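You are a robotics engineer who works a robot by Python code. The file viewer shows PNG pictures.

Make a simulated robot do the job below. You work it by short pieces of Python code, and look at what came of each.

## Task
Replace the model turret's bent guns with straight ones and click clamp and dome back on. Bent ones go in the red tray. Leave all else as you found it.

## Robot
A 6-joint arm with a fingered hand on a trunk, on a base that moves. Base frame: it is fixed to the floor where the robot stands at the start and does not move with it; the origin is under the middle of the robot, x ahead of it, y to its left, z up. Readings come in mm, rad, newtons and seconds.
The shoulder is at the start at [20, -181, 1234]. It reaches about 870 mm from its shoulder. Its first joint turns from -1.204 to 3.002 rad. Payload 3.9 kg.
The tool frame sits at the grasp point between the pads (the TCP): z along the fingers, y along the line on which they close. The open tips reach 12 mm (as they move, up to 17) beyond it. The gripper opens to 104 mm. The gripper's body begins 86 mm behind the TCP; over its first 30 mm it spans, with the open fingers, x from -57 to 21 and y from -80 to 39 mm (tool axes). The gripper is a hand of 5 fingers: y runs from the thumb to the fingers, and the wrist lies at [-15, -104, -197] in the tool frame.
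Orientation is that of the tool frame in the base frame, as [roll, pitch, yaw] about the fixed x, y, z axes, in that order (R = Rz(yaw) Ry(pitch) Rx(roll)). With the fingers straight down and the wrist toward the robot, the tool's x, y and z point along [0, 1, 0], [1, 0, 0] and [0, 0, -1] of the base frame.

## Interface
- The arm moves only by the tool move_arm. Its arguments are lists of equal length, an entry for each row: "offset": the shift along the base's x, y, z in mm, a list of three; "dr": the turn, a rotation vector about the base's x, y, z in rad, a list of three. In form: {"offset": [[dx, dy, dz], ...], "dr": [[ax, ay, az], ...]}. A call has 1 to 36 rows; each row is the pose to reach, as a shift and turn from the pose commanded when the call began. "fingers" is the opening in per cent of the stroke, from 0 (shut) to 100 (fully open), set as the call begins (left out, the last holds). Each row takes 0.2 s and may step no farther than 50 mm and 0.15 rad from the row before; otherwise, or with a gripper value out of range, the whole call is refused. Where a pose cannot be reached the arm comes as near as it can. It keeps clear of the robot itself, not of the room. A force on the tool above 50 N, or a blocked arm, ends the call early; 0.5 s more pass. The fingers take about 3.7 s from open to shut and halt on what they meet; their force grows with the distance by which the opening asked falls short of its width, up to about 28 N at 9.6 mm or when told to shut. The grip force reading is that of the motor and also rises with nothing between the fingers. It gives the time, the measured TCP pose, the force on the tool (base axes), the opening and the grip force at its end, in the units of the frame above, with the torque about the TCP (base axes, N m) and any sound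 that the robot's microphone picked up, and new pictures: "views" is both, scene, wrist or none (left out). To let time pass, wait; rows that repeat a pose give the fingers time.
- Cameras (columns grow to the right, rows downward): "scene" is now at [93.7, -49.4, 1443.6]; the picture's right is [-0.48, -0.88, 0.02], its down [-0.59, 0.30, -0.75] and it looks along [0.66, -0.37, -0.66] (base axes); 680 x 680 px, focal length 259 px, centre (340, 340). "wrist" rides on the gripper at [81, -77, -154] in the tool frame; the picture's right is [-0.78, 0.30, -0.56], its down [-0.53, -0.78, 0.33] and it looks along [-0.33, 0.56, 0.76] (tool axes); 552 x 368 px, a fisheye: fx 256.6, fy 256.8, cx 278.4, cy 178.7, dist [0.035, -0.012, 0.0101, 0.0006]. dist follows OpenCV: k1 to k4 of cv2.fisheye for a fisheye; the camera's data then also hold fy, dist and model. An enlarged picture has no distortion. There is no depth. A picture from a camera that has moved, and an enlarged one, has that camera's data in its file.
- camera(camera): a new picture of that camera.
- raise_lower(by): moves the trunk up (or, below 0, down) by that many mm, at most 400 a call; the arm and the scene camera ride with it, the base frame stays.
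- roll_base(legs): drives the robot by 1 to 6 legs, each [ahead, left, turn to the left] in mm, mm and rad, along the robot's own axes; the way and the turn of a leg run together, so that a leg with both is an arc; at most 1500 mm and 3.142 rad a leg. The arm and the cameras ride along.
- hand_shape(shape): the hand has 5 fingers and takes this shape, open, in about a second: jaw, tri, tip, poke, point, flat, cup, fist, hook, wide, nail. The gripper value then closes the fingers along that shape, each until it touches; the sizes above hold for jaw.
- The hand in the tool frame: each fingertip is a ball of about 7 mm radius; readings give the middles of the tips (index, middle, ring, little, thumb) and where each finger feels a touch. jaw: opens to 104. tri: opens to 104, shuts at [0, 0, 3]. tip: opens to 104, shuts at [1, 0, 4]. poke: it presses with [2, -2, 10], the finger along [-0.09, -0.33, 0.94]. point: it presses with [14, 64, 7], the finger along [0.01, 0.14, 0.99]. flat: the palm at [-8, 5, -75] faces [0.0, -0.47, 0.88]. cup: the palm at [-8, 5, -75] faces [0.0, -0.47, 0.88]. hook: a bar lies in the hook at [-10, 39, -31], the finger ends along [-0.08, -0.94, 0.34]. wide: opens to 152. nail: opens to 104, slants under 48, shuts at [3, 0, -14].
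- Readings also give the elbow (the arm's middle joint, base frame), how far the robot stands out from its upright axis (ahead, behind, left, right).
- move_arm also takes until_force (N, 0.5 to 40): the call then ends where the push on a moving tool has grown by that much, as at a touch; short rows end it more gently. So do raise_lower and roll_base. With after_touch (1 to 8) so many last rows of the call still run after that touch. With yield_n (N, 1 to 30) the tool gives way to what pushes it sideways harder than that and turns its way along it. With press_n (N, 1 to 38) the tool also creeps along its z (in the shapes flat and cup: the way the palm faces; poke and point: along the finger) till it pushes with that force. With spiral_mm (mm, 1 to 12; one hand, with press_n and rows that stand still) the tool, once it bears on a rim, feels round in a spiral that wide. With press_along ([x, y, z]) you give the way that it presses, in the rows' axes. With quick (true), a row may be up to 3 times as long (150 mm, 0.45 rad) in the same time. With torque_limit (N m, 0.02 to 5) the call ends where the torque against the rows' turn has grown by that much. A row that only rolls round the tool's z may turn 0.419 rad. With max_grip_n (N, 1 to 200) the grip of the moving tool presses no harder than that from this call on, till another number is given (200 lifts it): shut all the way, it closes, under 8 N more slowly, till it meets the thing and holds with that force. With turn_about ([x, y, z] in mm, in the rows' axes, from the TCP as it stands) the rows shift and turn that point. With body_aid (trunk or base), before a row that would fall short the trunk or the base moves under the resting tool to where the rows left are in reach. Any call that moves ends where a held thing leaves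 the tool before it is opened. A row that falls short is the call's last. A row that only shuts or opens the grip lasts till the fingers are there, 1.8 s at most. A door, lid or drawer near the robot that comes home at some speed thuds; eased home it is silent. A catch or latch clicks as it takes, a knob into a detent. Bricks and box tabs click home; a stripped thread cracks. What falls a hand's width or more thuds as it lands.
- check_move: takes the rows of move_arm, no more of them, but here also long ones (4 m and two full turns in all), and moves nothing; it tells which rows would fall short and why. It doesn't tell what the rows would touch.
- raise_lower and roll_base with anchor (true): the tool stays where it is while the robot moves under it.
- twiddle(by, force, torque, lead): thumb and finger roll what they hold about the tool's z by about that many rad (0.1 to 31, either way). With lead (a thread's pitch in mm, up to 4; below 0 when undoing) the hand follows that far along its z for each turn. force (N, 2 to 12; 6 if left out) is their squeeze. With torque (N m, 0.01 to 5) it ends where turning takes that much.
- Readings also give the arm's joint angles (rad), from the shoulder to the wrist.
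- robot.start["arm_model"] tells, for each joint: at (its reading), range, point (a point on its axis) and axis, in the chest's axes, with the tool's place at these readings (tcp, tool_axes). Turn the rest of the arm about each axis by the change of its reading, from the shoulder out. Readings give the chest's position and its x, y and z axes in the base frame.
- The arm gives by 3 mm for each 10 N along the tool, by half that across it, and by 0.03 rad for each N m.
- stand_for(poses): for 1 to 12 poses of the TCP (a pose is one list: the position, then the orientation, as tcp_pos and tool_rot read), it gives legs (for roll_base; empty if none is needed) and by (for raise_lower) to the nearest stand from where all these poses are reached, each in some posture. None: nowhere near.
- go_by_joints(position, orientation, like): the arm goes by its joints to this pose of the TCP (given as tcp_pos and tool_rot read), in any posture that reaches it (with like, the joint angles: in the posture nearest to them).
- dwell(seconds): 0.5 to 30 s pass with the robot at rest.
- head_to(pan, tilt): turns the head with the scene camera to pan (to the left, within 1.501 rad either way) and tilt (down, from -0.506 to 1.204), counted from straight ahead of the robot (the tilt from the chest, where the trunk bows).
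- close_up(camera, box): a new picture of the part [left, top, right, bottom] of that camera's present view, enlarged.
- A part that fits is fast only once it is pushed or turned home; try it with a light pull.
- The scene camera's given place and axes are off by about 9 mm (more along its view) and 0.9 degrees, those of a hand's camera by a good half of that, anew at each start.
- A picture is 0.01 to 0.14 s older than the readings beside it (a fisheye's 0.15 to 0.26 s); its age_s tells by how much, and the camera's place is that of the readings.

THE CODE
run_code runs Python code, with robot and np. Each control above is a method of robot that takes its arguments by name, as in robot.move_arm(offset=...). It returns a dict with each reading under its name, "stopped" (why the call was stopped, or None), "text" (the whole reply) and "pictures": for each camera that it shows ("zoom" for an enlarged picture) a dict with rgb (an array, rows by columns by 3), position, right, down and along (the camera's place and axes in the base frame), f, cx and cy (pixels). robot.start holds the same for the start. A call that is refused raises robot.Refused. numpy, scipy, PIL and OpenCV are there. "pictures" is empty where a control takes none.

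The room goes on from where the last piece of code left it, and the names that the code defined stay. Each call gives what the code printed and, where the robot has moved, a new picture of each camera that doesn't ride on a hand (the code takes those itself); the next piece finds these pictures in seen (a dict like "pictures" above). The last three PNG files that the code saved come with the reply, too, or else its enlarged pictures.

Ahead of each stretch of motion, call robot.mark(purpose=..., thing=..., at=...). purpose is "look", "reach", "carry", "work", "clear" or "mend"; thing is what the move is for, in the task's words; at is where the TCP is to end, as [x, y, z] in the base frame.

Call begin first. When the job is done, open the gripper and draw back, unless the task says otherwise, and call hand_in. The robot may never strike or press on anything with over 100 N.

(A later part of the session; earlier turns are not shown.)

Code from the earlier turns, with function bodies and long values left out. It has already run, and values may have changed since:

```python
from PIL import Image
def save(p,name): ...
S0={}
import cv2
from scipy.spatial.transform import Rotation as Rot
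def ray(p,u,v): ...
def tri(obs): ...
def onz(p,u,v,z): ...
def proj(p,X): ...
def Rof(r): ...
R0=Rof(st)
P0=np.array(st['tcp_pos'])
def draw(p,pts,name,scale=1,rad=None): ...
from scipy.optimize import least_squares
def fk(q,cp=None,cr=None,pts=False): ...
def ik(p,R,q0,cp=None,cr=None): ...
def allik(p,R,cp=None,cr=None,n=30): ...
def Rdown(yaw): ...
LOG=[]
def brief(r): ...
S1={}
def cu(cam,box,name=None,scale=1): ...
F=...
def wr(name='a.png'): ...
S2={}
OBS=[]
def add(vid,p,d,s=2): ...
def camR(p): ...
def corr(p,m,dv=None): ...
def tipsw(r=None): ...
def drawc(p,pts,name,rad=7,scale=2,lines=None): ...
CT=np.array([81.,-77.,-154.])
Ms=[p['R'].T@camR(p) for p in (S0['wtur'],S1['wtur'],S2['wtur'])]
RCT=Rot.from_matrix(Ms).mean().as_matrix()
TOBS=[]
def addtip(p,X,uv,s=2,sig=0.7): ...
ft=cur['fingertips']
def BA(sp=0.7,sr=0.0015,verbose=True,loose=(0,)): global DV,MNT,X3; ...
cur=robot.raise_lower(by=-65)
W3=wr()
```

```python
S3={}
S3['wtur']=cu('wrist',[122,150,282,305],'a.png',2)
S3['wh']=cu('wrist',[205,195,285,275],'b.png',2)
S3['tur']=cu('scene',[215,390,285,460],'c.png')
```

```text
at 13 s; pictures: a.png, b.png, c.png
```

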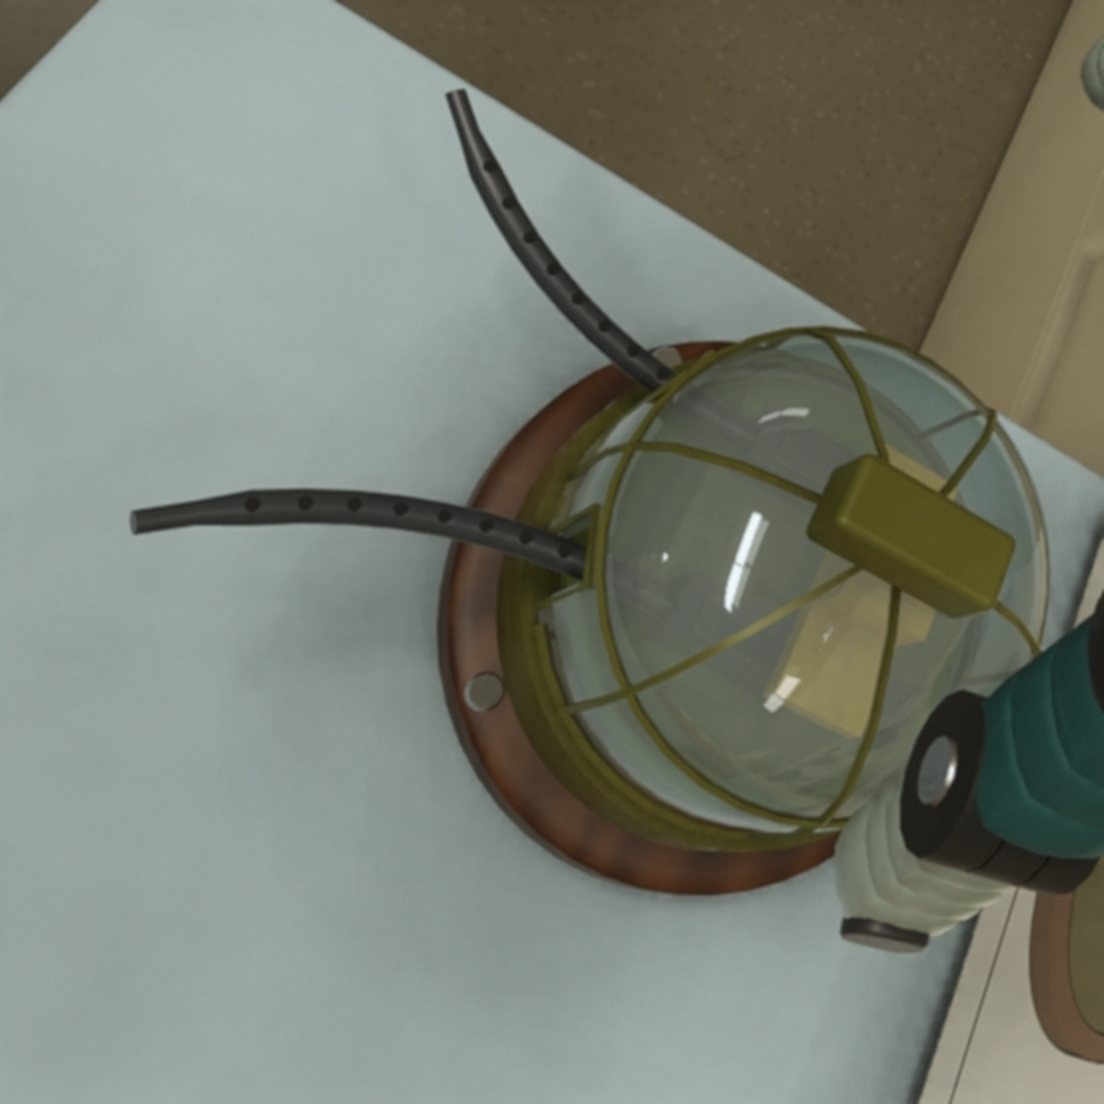

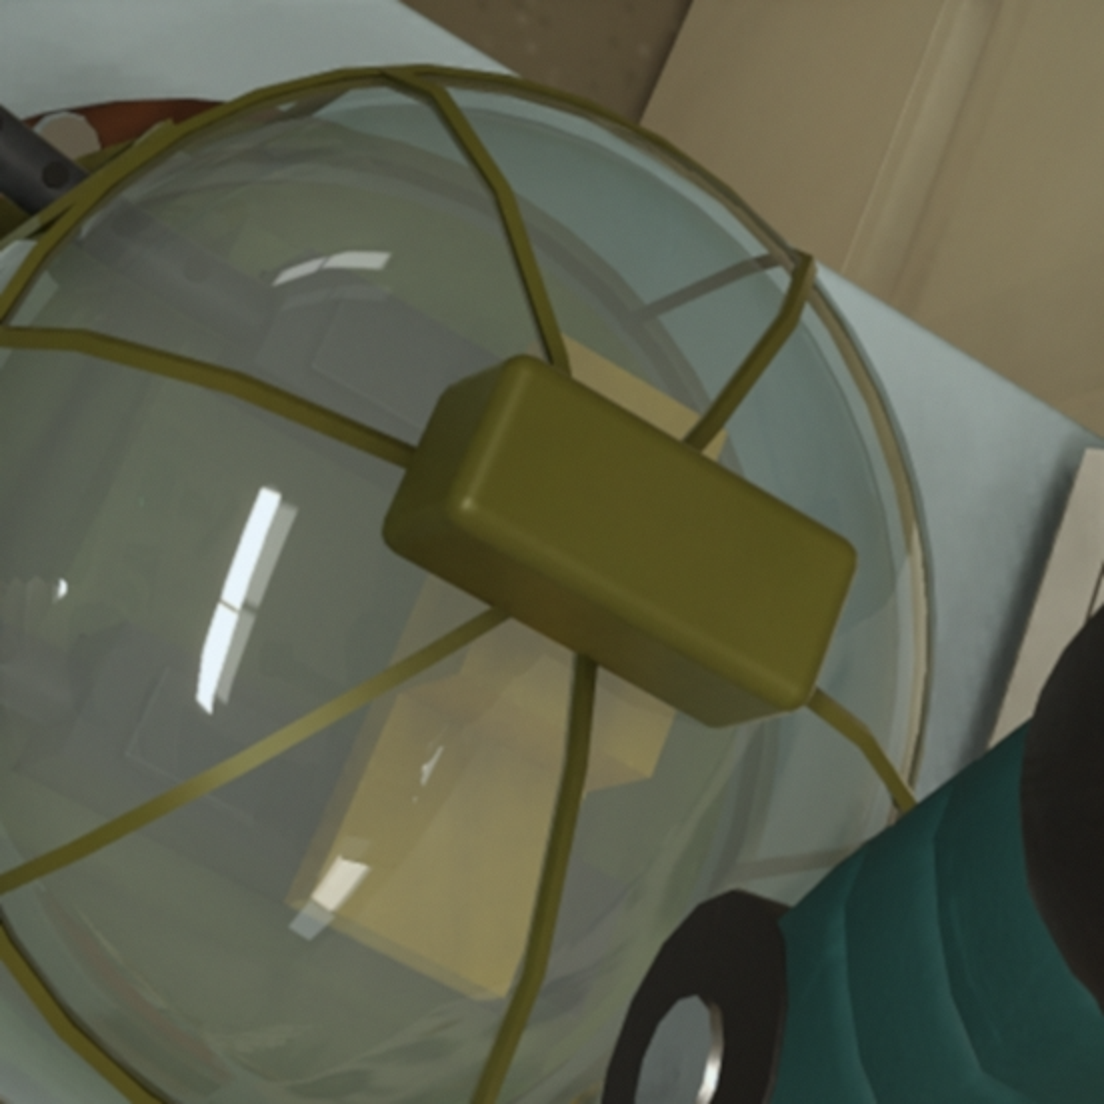

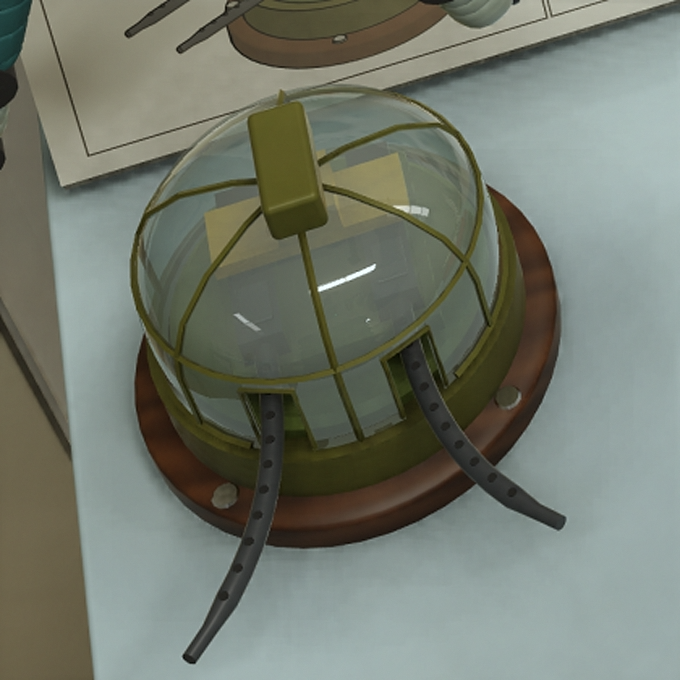

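```python
OBS[:]=[o for o in OBS if o[0]!='ribL']
add(3,S3['wtur'],{'tipL':(455,92),'tipR':(135,521),'s2':(484,691),'ribF':(634,446),'holeL':(489,166),'holeR':(252,504),'ribFR':(629,692),'ribR':(824,823),'ribFL':(815,331)})
add(3,S3['wh'],{'hFL':(519,351),'hFR':(460,510),'hBR':(802,708),'hBL':(862,549)})
add(2,S2['wtur'],{'hFL':(860,491),'hFR':(831,561),'hBR':(985,644),'hBL':(1014,574)})
add(1,S1['wtur'],{'hFL':(685,388),'hFR':(734,424),'hBR':(835,335),'hBL':(785,299)})
BA(verbose=('s','rib','g1','h'))
def cv(p,v=None): return corr(p,MNT,DV.get(v))
H=np.array([X3[k] for k in('hFL','hFR','hBR','hBL')]);print(H.mean(0))
# bottom corner FR
o,d=ray(cv(S3['wh'],3),381/2,542/2);t=((X3['hFR']-o)[:2]@d[:2])/(d[:2]@d[:2]);print(o+t*d)
o,d=ray(cv(S3['wh'],3),714/2,730/2);t=((X3['hBR']-o)[:2]@d[:2])/(d[:2]@d[:2]);print(o+t*d)
```

```text
mount [ 0.576  6.563 -6.69 ] [-2.093  6.356 -1.05 ] sd [0.679 0.84  1.118] [3.366 2.659 3.257] rms 0.6548198824595685 tips [0.382 0.549 0.761]
 view 0 [-0.4  1.8  1.1] [ 0.7 -0.1  0.4]
 view 1 [ 0.   0.3 -0.2] [-0.1  0.2 -0.1]
 view 2 [-0.3 -0.3 -0.3] [ 0.   0.5 -0.1]
 view 3 [ 0.4 -0.2  0.4] [-0.  -0.6  0.2]
g1BL [ 578.4 -377.6  800.8] [2.2 1.6 5.5] [1.2 0.9]
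g1BR [ 577.9 -388.9  800.3] [2.1 1.6 5.2] [0. 0.]
g1FL [ 531.1 -373.8  797.4] [1.4 1.3 4.4] [0.4 0.3]
g1FR [ 530.1 -384.5  798.1] [1.4 1.4 4.4] [0.1 0.1]
g1h [ 458.5 -371.7  798. ] [1.  1.2 3.7] [0.4 0.3]
g1tip [ 444.5 -370.4  795.3] [1.  1.2 3.6] [0.1 0.1]
hBL [ 585.7 -211.8  873.4] [1.5 1.1 2.9] [0.1 0.2 0.3]
hBR [ 585.5 -223.9  871.1] [1.6 1.  3.1] [0.4 0.1 0.7]
hFL [ 553.8 -209.9  875.7] [1.2 1.  2.8] [0.8 0.8 1.1]
hFR [ 554.9 -220.8  871.1] [1.2 1.  3. ] [0.8 0.4 1.4]
holeL [ 484.8 -174.7  833.1] [0.8 0.9 2.3] [1.1 0.5 0.7 0.3]
holeR [ 478.4 -242.1  832.9] [0.7 0.7 2.4] [0.7 0.3 0.4 0.1]
ribF [ 526.7 -212.6  839.2] [0.9 0.8 2.4] [0.9 2.1 1.6 0.7]
ribFL [ 549.5 -178.8  840.7] [1.1 1.2 2.9] [0.3 0.2 0. ]
ribFR [ 541.1 -250.3  841.4] [1.3 0.8 3.7] [0.7 0.4 0.3]
ribR [ 582.4 -258.6  837.5] [1.9 0.9 4.4] [2.  0.6 0.6]
s1 [ 536.5 -176.6  789.1] [1.  1.  2.7] [0.3 0.4 0.3]
s2 [ 529.7 -250.   790.3] [0.9 0.8 2.8] [0.5 0.4 0.7 0.1]
[ 569.973 -216.61   872.835]
[ 554.978 -220.878  857.921]
[ 585.513 -223.97   857.775]
at 13 s; pictures: none, as the robot has not moved
```

```python
YAW=np.pi-np.radians(5.3);RW=Rdown(YAW)
EX=-RW[:,0];EY=RW[:,1];EZ=np.array([0,0,1.])
CMD=np.array(cur['tcp_pos'],float);CMDR=Rof(cur)
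def rows(offs,drs=None,**kw):
    global cur,CMD,CMDR
    offs=np.array(offs,float);drs=np.zeros_like(offs) if drs is None else np.array(drs,float)
    cur=robot.move_arm(offset=offs.tolist(),dr=drs.tolist(),**kw)
    if cur['stopped'] or 'press_n' in kw or 'yield_n' in kw:
        CMD=np.array(cur['tcp_pos'],float)
        if np.abs(drs).max()>0 or 'yield_n' in kw: CMDR=Rof(cur)
    else:
        CMD=CMD+offs[-1];CMDR=Rot.from_rotvec(drs[-1]).as_matrix()@CMDR
    LOG.append((CMD.copy(),cur));brief(cur);print('   CMD',CMD.round(1));return cur
def path(pts,R=None,step=25,minrows=1,hold=0,**kw):
    P=np.vstack([CMD]+[np.array(p,float) for p in pts]);out=[]
    steps=step if np.iterable(step) else [step]*len(pts)
    for a,b,s in zip(P[:-1],P[1:],steps):
        n=max(minrows,int(np.ceil(np.linalg.norm(b-a)/s)))
        out+=[a+(b-a)*(k+1)/n for k in range(n)]
    rv=np.zeros(3) if R is None else Rot.from_matrix(R@CMDR.T).as_rotvec()
    drs=[rv*(k+1)/len(out) for k in range(len(out))]
    out+=[out[-1]]*hold;drs+=[drs[-1]]*hold
    return rows(np.array(out)-CMD,drs,**kw)
def camtcp(p):
    Rt=camR(p)@RCT.T;return p['position']-Rt@CT,Rt
robot.mark(purpose='reach',thing='dome',at=[570,-216.6,872])
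path([[570,-216.6,894]],R=RW,step=4,fingers=27)
W4=wr();print(camtcp(W4)[0],Rot.from_matrix(camtcp(W4)[1]).as_euler('xyz'))
S4={};S4['wh']=cu('wrist',[215,170,315,270],'b.png',2);S4['sc']=cu('scene',[215,375,285,445],'c.png')
```

```text
{'stopped': None, 'time': 15.5, 'tcp_pos': [570.1, -216.0, 891.4], 'tool_rot': [3.141, 0.0, 3.044], 'wrist_force': [0.1, -0.1, -0.2], 'wrist_torque': [-0.01, 0.0, 0.0], 'finger_gap': 28.4, 'grasp_force': 0.1}
   fingertips: [[8.5, 20.5, 3.7], [-8.3, 21.3, 3.5], [-25.3, -6.9, -55.4], [-37.3, -8.6, -62.9], [-0.3, -21.8, 3.3]] | joint angles: [0.695, 0.042, 0.0, 1.208, -2.454, 1.758, 1.812] | joints allow a turn about the tool's z of: [0.873, -0.698]
   CMD [ 570.  -216.6  894. ]
[ 570.846 -217.518  891.686] [-3.14   0.003  3.043]
at 16 s; pictures: scene, a.png, b.png, c.png
```

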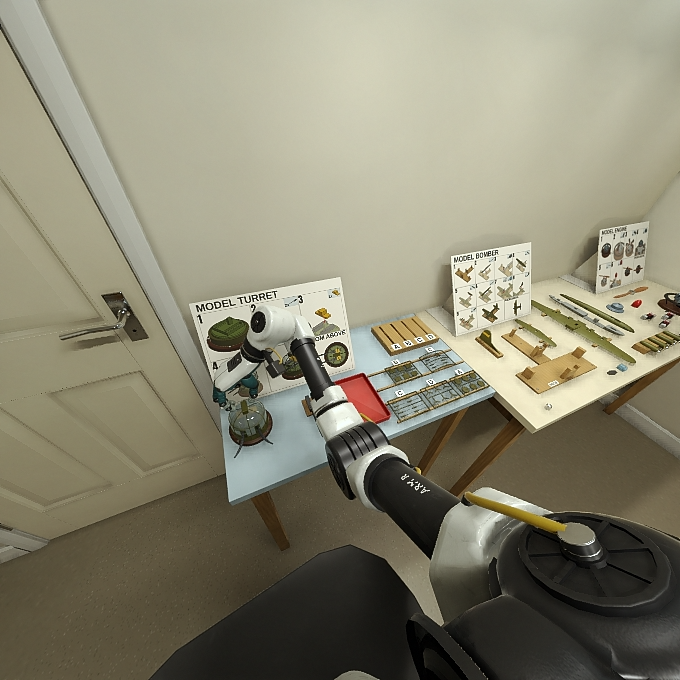

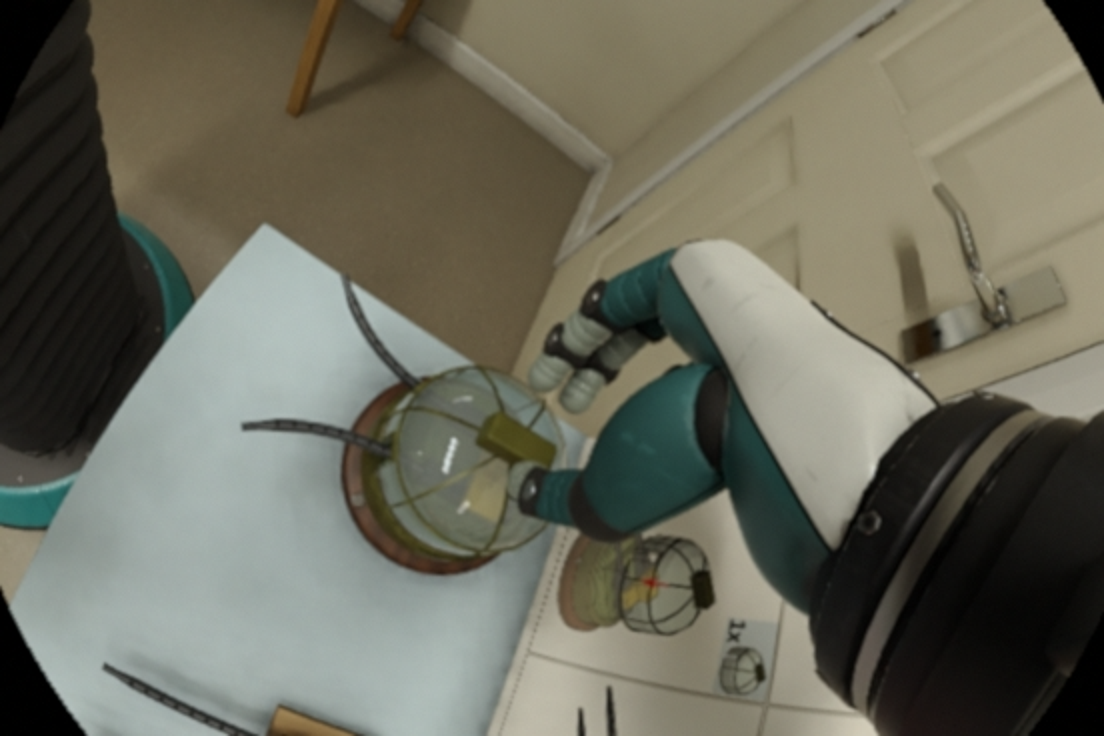

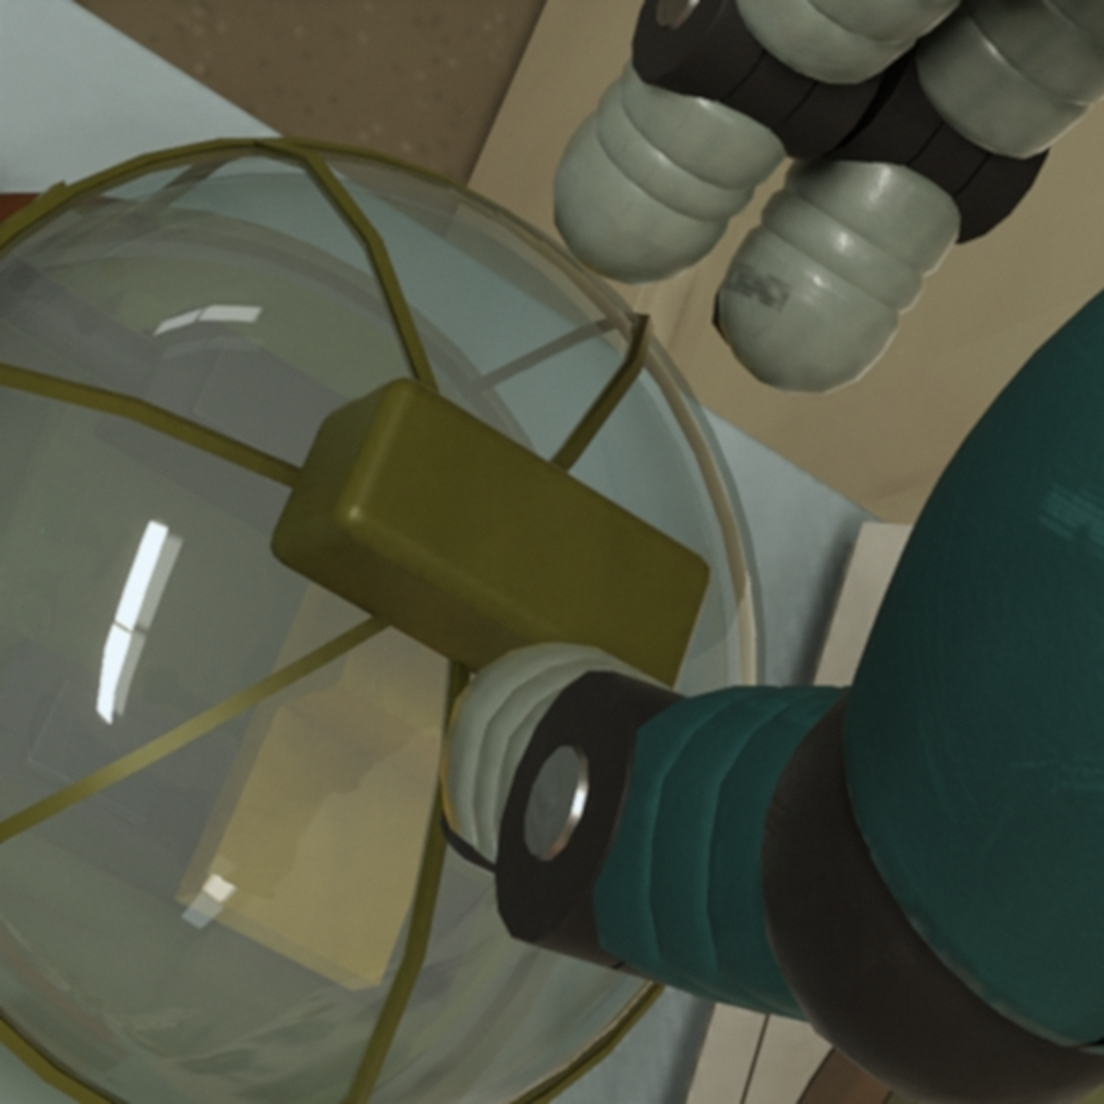

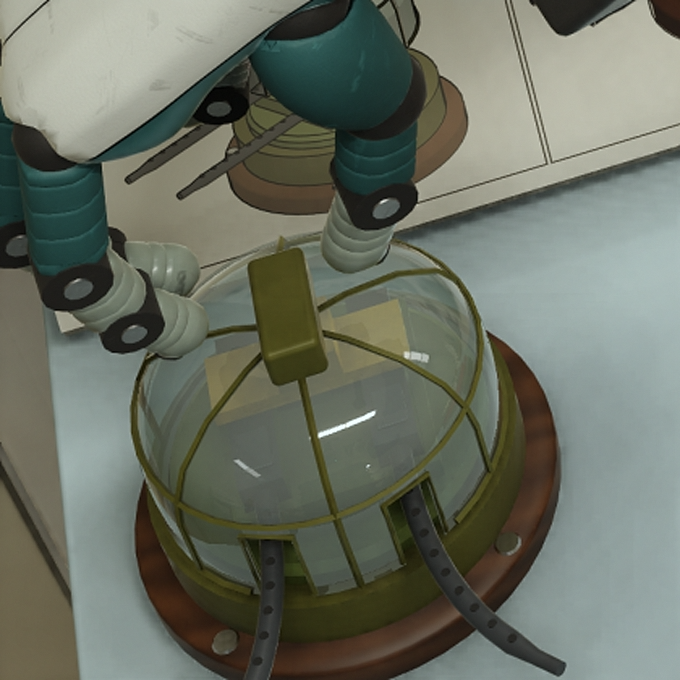

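```python
CMD=np.array([571.0,-216.5,891.7]);CMDR=Rot.from_euler('xyz',[np.pi+0.001,0.0025,3.0445]).as_matrix()
ft=cur['fingertips']
addtip(S4['wh'],ft[0],(643,192),sig=0.4);addtip(S4['wh'],ft[1],(808,300),sig=0.4);addtip(S4['wh'],ft[4],(560,760),sig=0.8)
add(4,S4['wh'],{'hFL':(398,374),'hFR':(347,521),'hBL':(715,567)})
S4['wtur']=cu('wrist',[115,130,290,300],'a.png',2)
ft4=ft
```

```text
at 16 s; pictures: a.png
```

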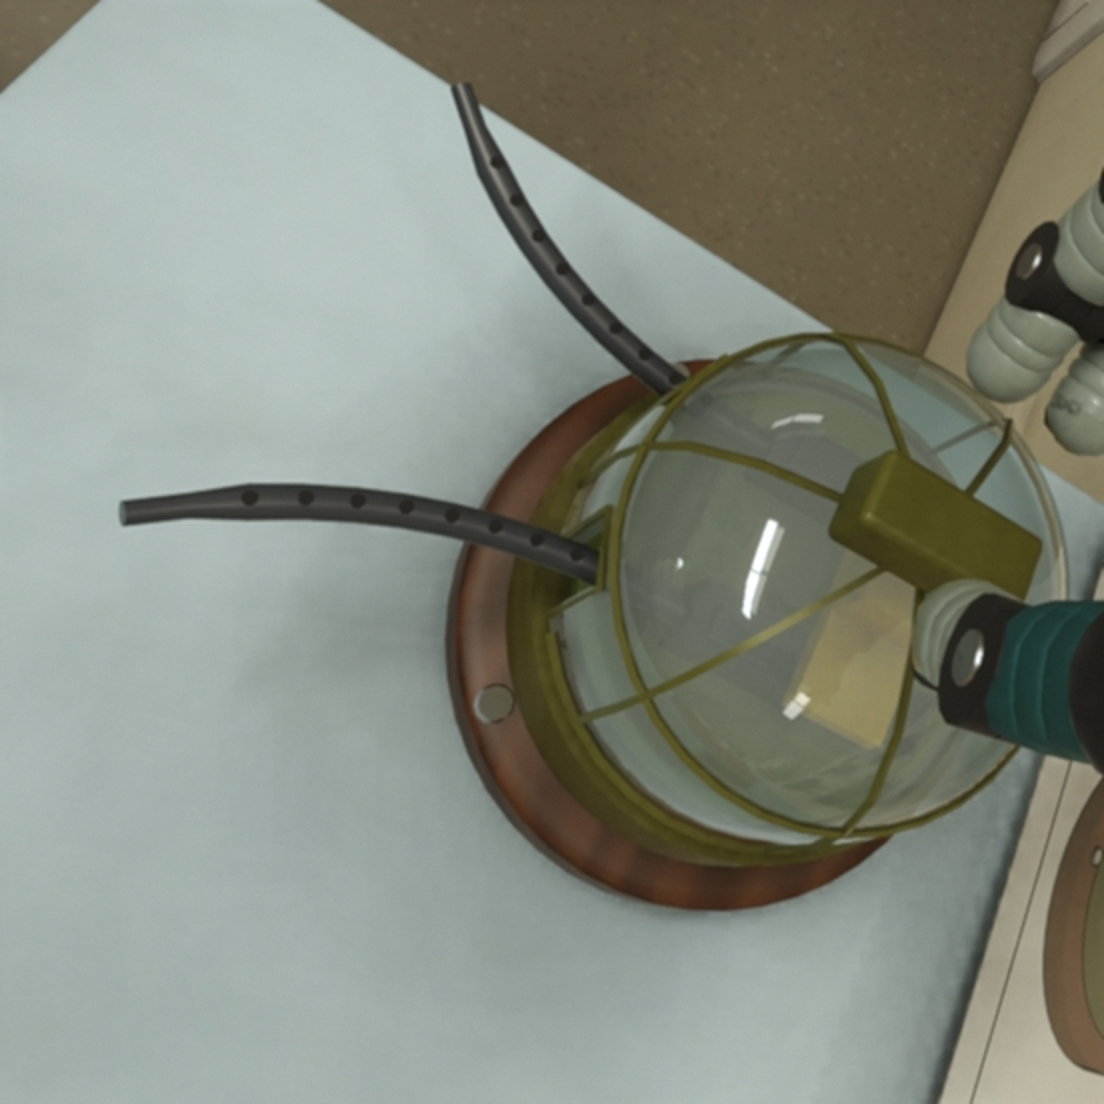

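```python
add(4,S4['wtur'],{'tipL':(460,85),'tipR':(124,513),'s2':(493,704),'ribF':(648,445),'holeL':(496,161),'holeR':(250,497),'ribFR':(644,697),'ribR':(847,832),'ribFL':(832,335)})
for p in (S0['tur'],S0['guns']): p['cam']='scene'
add(100,S0['tur'],{n:v[0] for n,v in F.items() if n[0:2]!='hB'},1)
add(101,S1['tur'],{n:v[2] for n,v in F.items() if n[0:2]!='hB'},1)
add(101,S1['tur'],{'ribFR':(447,246),'ribFL':(183,340)},1)
add(101,S1['guns'],{'g1BL':(80,264),'g1BR':(103,257),'g1FR':(137,345),'g1FL':(112,353),'g2BL':(163,235),'g2BR':(185,228),'g2FR':(223,313),'g2FL':(200,321),'g1tip':(194,532),'g2tip':(285,495),'blkBL':(58,292),'blkFL':(94,392),'blkFR':(251,335),'blkBR':(209,239)},1)
add(103,S3['tur'],{'tipL':(189,658),'tipR':(562,523),'s1':(224,495),'s2':(509,397),'ribF':(335,371),'holeL':(223,595),'holeR':(511,492),'ribFR':(466,262),'ribFL':(179,358),'hBL':(246,111),'hBR':(302,100),'hFR':(324,197),'hFL':(265,209)},1)
STOBS=[(103,S4['sc'],4,ft4[0],(178,328)),(103,S4['sc'],4,ft4[1],(171,272)),(103,S4['sc'],4,ft4[4],(353,243))]
def BA(sp=0.7,sr=0.002,verbose=True,loose=(0,100)):
    global MNT,MNS,DV,X3
    names=sorted({o[0] for o in OBS if len({x[1] for x in OBS if x[0]==o[0]})>1});vids=sorted({o[1] for o in OBS})
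    ob=[o for o in OBS if o[0] in names]
    X0=np.array([X3[n] if n in X3 else tri([(corr(o[2],MNS if o[1]>=100 else MNT),o[3],o[4]) for o in ob if o[0]==n])[0] for n in names])
    vi=np.array([vids.index(o[1]) for o in ob]);ni=np.array([names.index(o[0]) for o in ob]);ci=np.array([int(o[1]>=100) for o in ob])
    Rc=np.array([camR(o[2]) for o in ob]);Pc=np.array([o[2]['position'] for o in ob])
    dc=np.array([Rc[i].T@ray(o[2],o[3],o[4])[1] for i,o in enumerate(ob)])
    w=np.array([[1/(sp*(3 if v in loose else 1))]*3+[1/(sr*(2 if v in loose else 1))]*3 for v in vids])
    TX=np.array([RCT.T@(t[0]-CT) for t in TOBS]);TD=np.array([t[1] for t in TOBS]);TS=np.array([t[2] for t in TOBS])
    VP={o[1]:o[2] for o in OBS};nv=len(vids)
    ST=[(vids.index(a),camR(p),p['position'],camR(p).T@ray(p,*uv)[1],vids.index(b),camR(VP[b])@RCT.T@(np.array(X)-CT),VP[b]['position']) for a,p,b,X,uv in STOBS]
    sig=np.where(ci==1,0.0005,0.0007)[:,None]
    def f(x):
        m=x[:12].reshape(2,6);dv=x[12:12+6*nv].reshape(-1,6);X=x[12+6*nv:].reshape(-1,3)
        RM=Rot.from_rotvec(m[:,3:]).as_matrix();RV=Rot.from_rotvec(dv[:,3:]).as_matrix()
        pos=Pc+np.einsum('nij,nj->ni',Rc,m[ci,:3])+dv[vi,:3]
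        d=np.einsum('nij,nj->ni',RV[vi]@Rc@RM[ci],dc)
        e=X[ni]-pos;e/=np.linalg.norm(e,axis=1)[:,None]
        te=np.cross(TX-m[0,:3],TD@RM[0].T)/TS[:,None]
        se=[np.cross(pw+dv[b,:3]+RV[b]@off-(ps+Rs@m[1,:3]+dv[a,:3]),RV[a]@Rs@RM[1]@ds)/0.6 for a,Rs,ps,ds,b,off,pw in ST]
        return np.r_[((e-d)/sig).ravel(),te.ravel(),np.ravel(se),m[0,:3]/4,m[0,3:]/0.006,m[1,:3]/10,m[1,3:]/0.012,(dv*w).ravel()]
    x0=np.r_[MNT,MNS,np.ravel([DV.get(v,np.zeros(6)) for v in vids]),X0.ravel()]
    s=least_squares(f,x0,x_scale='jac')
    s=least_squares(f,s.x,x_scale='jac',loss='soft_l1',f_scale=2)
    MNT=s.x[:6];MNS=s.x[6:12];DV=dict(zip(vids,s.x[12:12+6*nv].reshape(-1,6)));X3=dict(zip(names,s.x[12+6*nv:].reshape(-1,3)))
    C=np.linalg.inv(s.jac.T@s.jac);sd=np.sqrt(np.diag(C))
    res=np.linalg.norm(s.fun[:3*len(ob)].reshape(-1,3),axis=1)
    print('mount',MNT[:3],MNT[3:]*1000,'scene',MNS[:3],MNS[3:]*1000,'rms',np.sqrt((res**2).mean()),'tips',np.linalg.norm(s.fun[3*len(ob):][:3*(len(TOBS)+len(ST))].reshape(-1,3),axis=1).round(1))
    for v in vids: print(' view',v,DV[v][:3].round(1),(DV[v][3:]*1000).round(1))
    if verbose:
        for i,n in enumerate(names):
            if verbose is True or n.startswith(verbose): print(n,X3[n].round(1),sd[12+6*nv+3*i:][:3].round(1),res[ni==i].round(1))
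MNS=np.zeros(6)
def cv(p,v=None): return corr(p,MNS if p['cam']=='scene' else MNT,DV.get(v))
BA()
print(camtcp(corr(W4,np.zeros(6),DV[4]))[0])
```

```text
mount [ 0.724  6.564 -7.746] [-4.442  7.355  1.311] scene [ 7.96   3.647 23.624] [-11.811  17.415  -9.479] rms 1.1595563827786592 tips [0.6 0.5 1.9 1.5 0.4 0.7 1.8 0.6 0.7]
 view 0 [0.5 1.2 1. ] [ 0.6 -1.   0.5]
 view 1 [ 0.3 -0.2 -0.5] [-0.7 -1.  -0.1]
 view 2 [-0.3 -0.5 -0.4] [ 0.   0.4 -1.3]
 view 3 [ 0.5 -0.4  0.2] [ 0.2 -0.9 -0.5]
 view 4 [-0.6  1.2  0.6] [-0.3  1.1  1.7]
 view 100 [-0.6  0.6  0.3] [ 0.5  0.6 -1.3]
 view 101 [ 0.1 -0.1  0.1] [ 0.3  0.1 -0.7]
 view 103 [-0.  -0.  -0.2] [-0.7  0.2  0.9]
blkBL [ 579.9 -367.8  785.9] [1.3 1.  2.8] [0.7 0.4 0.6]
blkBR [ 572.6 -441.3  786.1] [1.5 1.4 2.8] [0.7 0.2 0.6]
blkFL [ 524.7 -361.6  788.2] [1.  0.9 2.3] [0.8 0.5 0.3]
blkFR [ 518.5 -435.7  785.8] [1.2 1.3 2.4] [0.6 0.6 0.2]
g1BL [ 577.  -378.3  804.3] [1.3 1.  2.6] [0.9 1.  0.5]
g1BR [ 577.  -389.8  802.2] [1.4 1.1 2.7] [0.4 0.3 0.3]
g1FL [ 529.6 -373.6  803.5] [1.  0.9 2.2] [1.1 0.3 1.1]
g1FR [ 529.  -384.8  801.8] [1.1 1.  2.3] [0.2 0.1 0.2]
g1h [ 458.1 -372.1  800.5] [0.9 1.1 3. ] [0.4 0.4]
g1tip [ 444.1 -370.9  797. ] [0.9 1.  2. ] [0.4 0.2 0.3]
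g2BL [ 573.3 -418.4  803.9] [1.4 1.2 2.7] [0.6 0.7 0.5]
g2BR [ 572.5 -429.5  803.3] [1.4 1.3 2.7] [0.6 0.4 0.4]
g2FL [ 525.8 -413.8  802.9] [1.1 1.1 2.3] [0.8 0.4 0.5]
g2FR [ 525.2 -424.9  802. ] [1.2 1.2 2.3] [1.  0.4 0.6]
g2h [ 454.1 -412.3  799.4] [1.  1.3 3. ] [0.4 0.3]
g2tip [ 440.1 -410.7  797.5] [1.  1.1 2. ] [0.7 0.4 0.3]
hBL [ 586.1 -213.   873.8] [0.8 0.7 1.3] [0.5 0.5 0.3 1.1 3.5]
hBR [ 584.8 -225.8  873.7] [0.9 0.7 1.5] [0.8 0.7 1.2 1.3]
hFL [ 554.5 -210.6  875. ] [0.7 0.7 1.3] [0.3 0.8 1.6 2.  2.6]
hFR [ 554.9 -222.1  872.2] [0.8 0.7 1.4] [1.1 0.3 1.6 0.4 5.4]
holeL [ 485.3 -175.5  833.9] [0.7 0.7 1.3] [1.1 0.5 0.7 0.5 0.5 0.3 0.9 0.8]
holeR [ 478.5 -243.   834.1] [0.6 0.6 1.3] [1.1 0.1 0.1 0.6 0.3 0.2 1.1 0.9]
ribF [ 527.  -213.5  839.8] [0.7 0.6 1.3] [1.2 2.1 1.6 0.6 1.4 1.4 0.  0.6]
ribFL [ 550.2 -179.4  840.2] [0.7 0.8 1.5] [0.7 0.5 0.3 3.1 4.4 4.9]
ribFR [ 541.7 -251.1  840.1] [0.7 0.6 1.4] [1.3 0.6 0.7 0.6 0.7 0.3]
ribR [ 582.  -259.9  839.5] [1.3 0.7 2.8] [2.2 0.7 1.1 0.5]
s1 [ 536.9 -177.7  790.5] [0.8 0.8 1.6] [1.  0.6 0.5 0.2 1.4 0.6]
s2 [ 529.8 -251.2  790.8] [0.7 0.7 1.6] [0.9 0.8 0.7 0.4 0.7 0.5 0.2 0.7]
tipL [ 474.3 -165.2  833.2] [0.7 0.7 1.3] [0.4 0.6 0.4 0.3 0.4 0.5 0.8 0.7]
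tipR [ 465.8 -250.9  833.5] [0.7 0.7 1.3] [0.9 1.  0.6 0.7 0.8 0.5 1.2 1. ]
[ 569.966 -216.212  892.162]
at 16 s; pictures: none, as the robot has not moved
```

```python
robot.mark(purpose='reach',thing='dome',at=[571,-218,870])
path([[570.8,-218.0,870.2]],R=RW,step=5,until_force=4)
if not cur['stopped']:
    rows([[0,0,0]],fingers=0,max_grip_n=22)
W5=wr();print(camtcp(W5)[0],Rot.from_matrix(camtcp(W5)[1]).as_euler('xyz'))
S5={};S5['wtur']=cu('wrist',[150,130,310,290],'b.png',2);S5['sc']=cu('scene',[215,385,285,455],'c.png')
```

```text
{'stopped': None, 'time': 16.8, 'tcp_pos': [571.7, -216.8, 871.8], 'tool_rot': [3.141, 0.002, 3.046], 'wrist_force': [0.9, -0.1, 1.4], 'wrist_torque': [0.01, 0.0, 0.0], 'finger_gap': 28.8, 'grasp_force': 0.1}
   fingertips: [[8.5, 20.5, 3.7], [-8.3, 21.3, 3.5], [-25.3, -6.9, -55.4], [-37.3, -8.6, -62.9], [-0.3, -21.8, 3.3]] | touch: [-, [-3.2, 19.2, 10.3], -, -, [1.1, -18.7, 9.1]] | joint angles: [0.674, 0.044, 0.0, 1.175, -2.456, 1.716, 1.777] | joints allow a turn about the tool's z of: [0.873, -1.047]
   CMD [ 570.8 -218.   870.2]
{'stopped': None, 'time': 19.6, 'tcp_pos': [571.6, -216.2, 874.1], 'tool_rot': [3.135, 0.005, 3.049], 'wrist_force': [-2.1, 5.3, 7.9], 'wrist_torque': [0.04, -0.06, 0.16], 'finger_gap': 11.8, 'grasp_force': 21.9}
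   mean force: [1.12, 5.09, 5.58] | fingertips: [[7.7, 7.5, 2.6], [-14.4, 8.6, 3.9], [-24.4, -6.3, -61.9], [-35.9, -7.4, -66.6], [0.3, -16.3, 2.5]] | touch: [[8.4, 5.0, 5.3], [-12.9, 3.9, 4.9], -, -, [1.2, -13.8, 4.8]] | joint angles: [0.677, 0.042, 0.0, 1.175, -2.449, 1.716, 1.777] | joints allow a turn about the tool's z of: [0.873, -1.047]
   CMD [ 570.8 -218.   870.2]
[ 570.851 -215.118  874.568] [3.135 0.004 3.048]
at 20 s; pictures: scene, a.png, b.png, c.png
```

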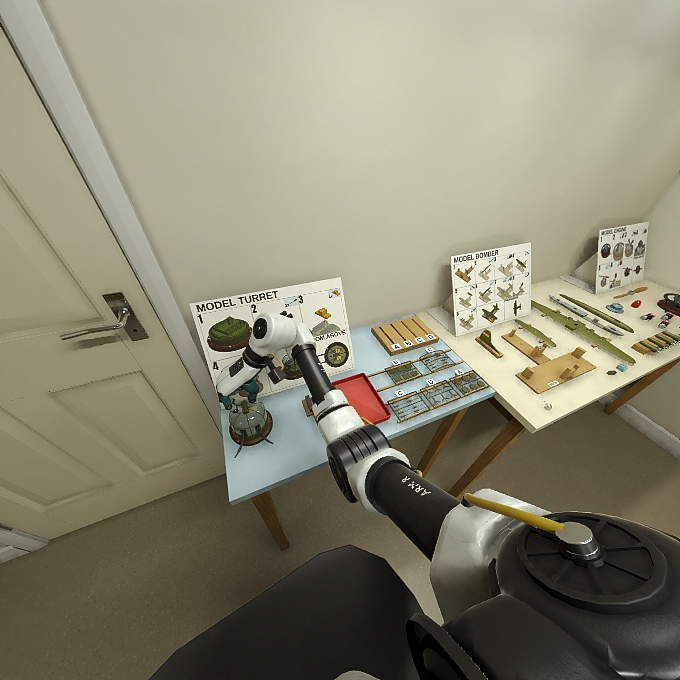

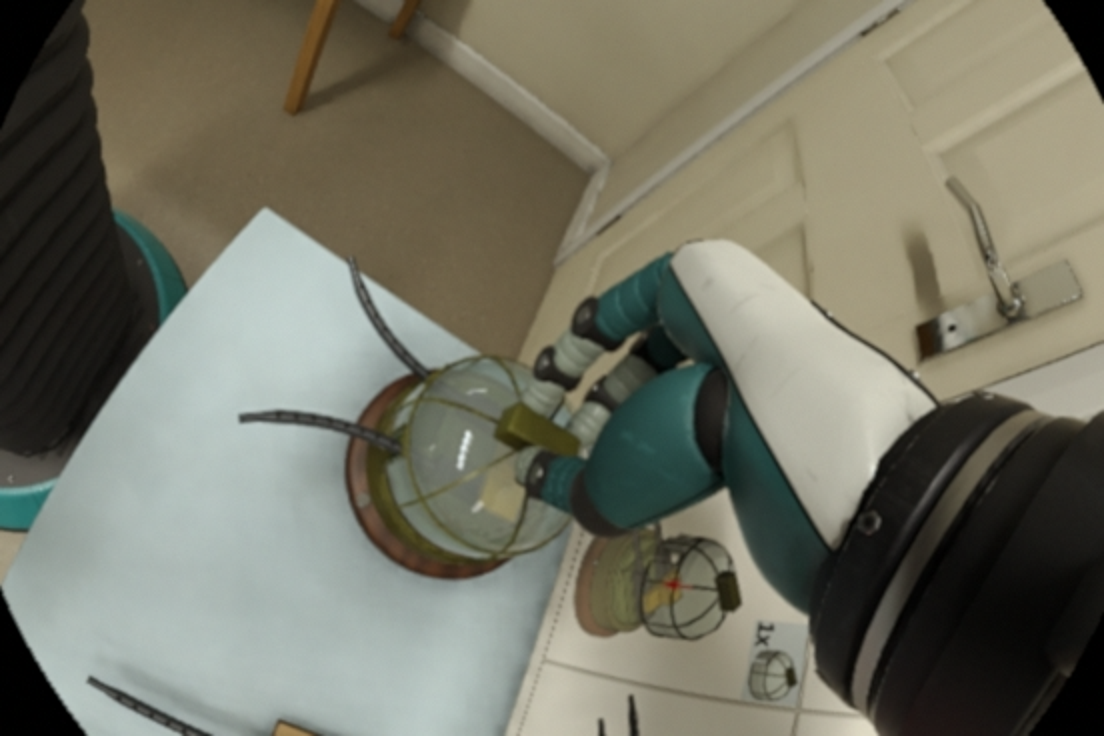

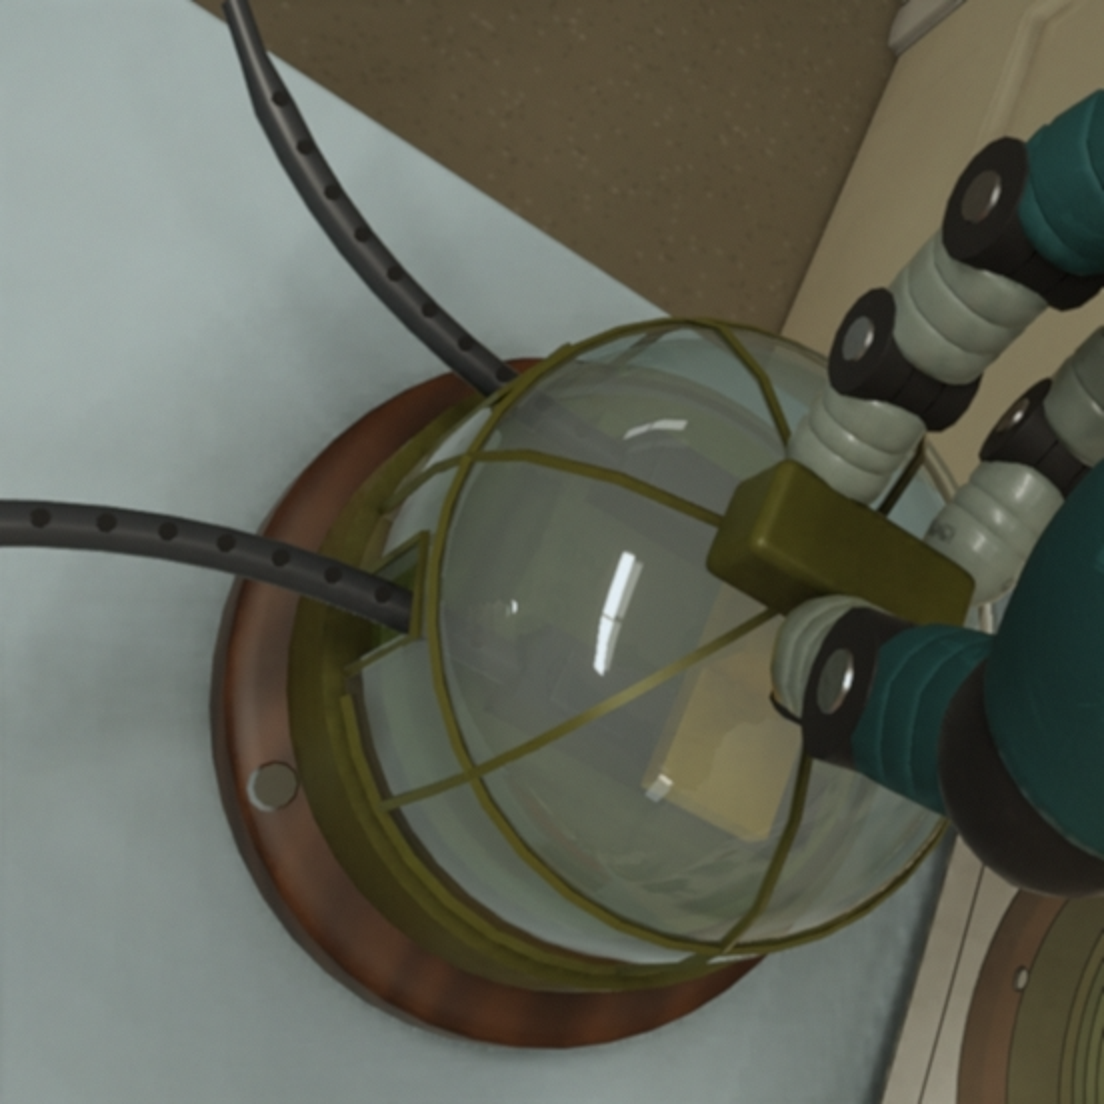

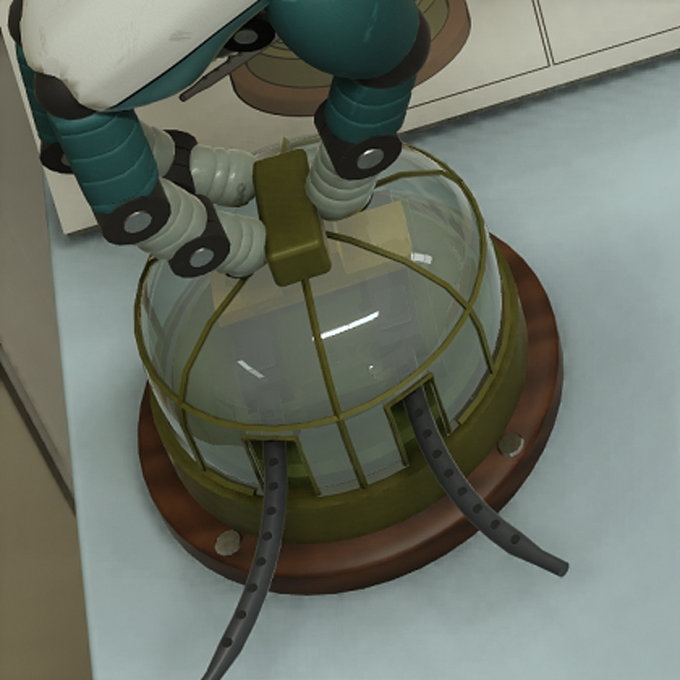

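```python
robot.mark(purpose='work',thing='dome',at=[571,-215.5,890])
path([[570.8,-215.3,874],[570.8,-215.3,890]],step=[3,2],until_force=30)
W6=wr();print(camtcp(W6)[0],Rot.from_matrix(camtcp(W6)[1]).as_euler('xyz'))
S6={};S6['wtur']=cu('wrist',[150,130,310,290],'b.png',2);S6['sc']=cu('scene',[215,385,285,455],'c.png')
```

```text
{'stopped': None, 'time': 21.8, 'tcp_pos': [571.3, -214.6, 888.0], 'tool_rot': [3.14, 0.005, 3.045], 'wrist_force': [1.7, 2.2, -0.5], 'wrist_torque': [0.12, -0.08, 0.04], 'finger_gap': 8.6, 'grasp_force': 21.6}
   fingertips: [[7.5, 7.6, 2.9], [-8.3, 9.0, 4.6], [-25.0, -3.6, -66.4], [-36.6, -4.7, -71.2], [5.1, -16.1, 1.9]] | touch: [[7.2, 2.9, 3.5], [-4.3, 6.0, 10.4], -, -, [5.4, -11.6, 2.0]] | joint angles: [0.688, 0.038, 0.0, 1.208, -2.454, 1.747, 1.806] | joints allow a turn about the tool's z of: [0.873, -1.222] | heard: pop
   CMD [ 570.8 -215.3  890. ]
[ 569.864 -214.561  888.029] [-3.141  0.005  3.045]
at 22 s; pictures: scene, a.png, b.png, c.png
```

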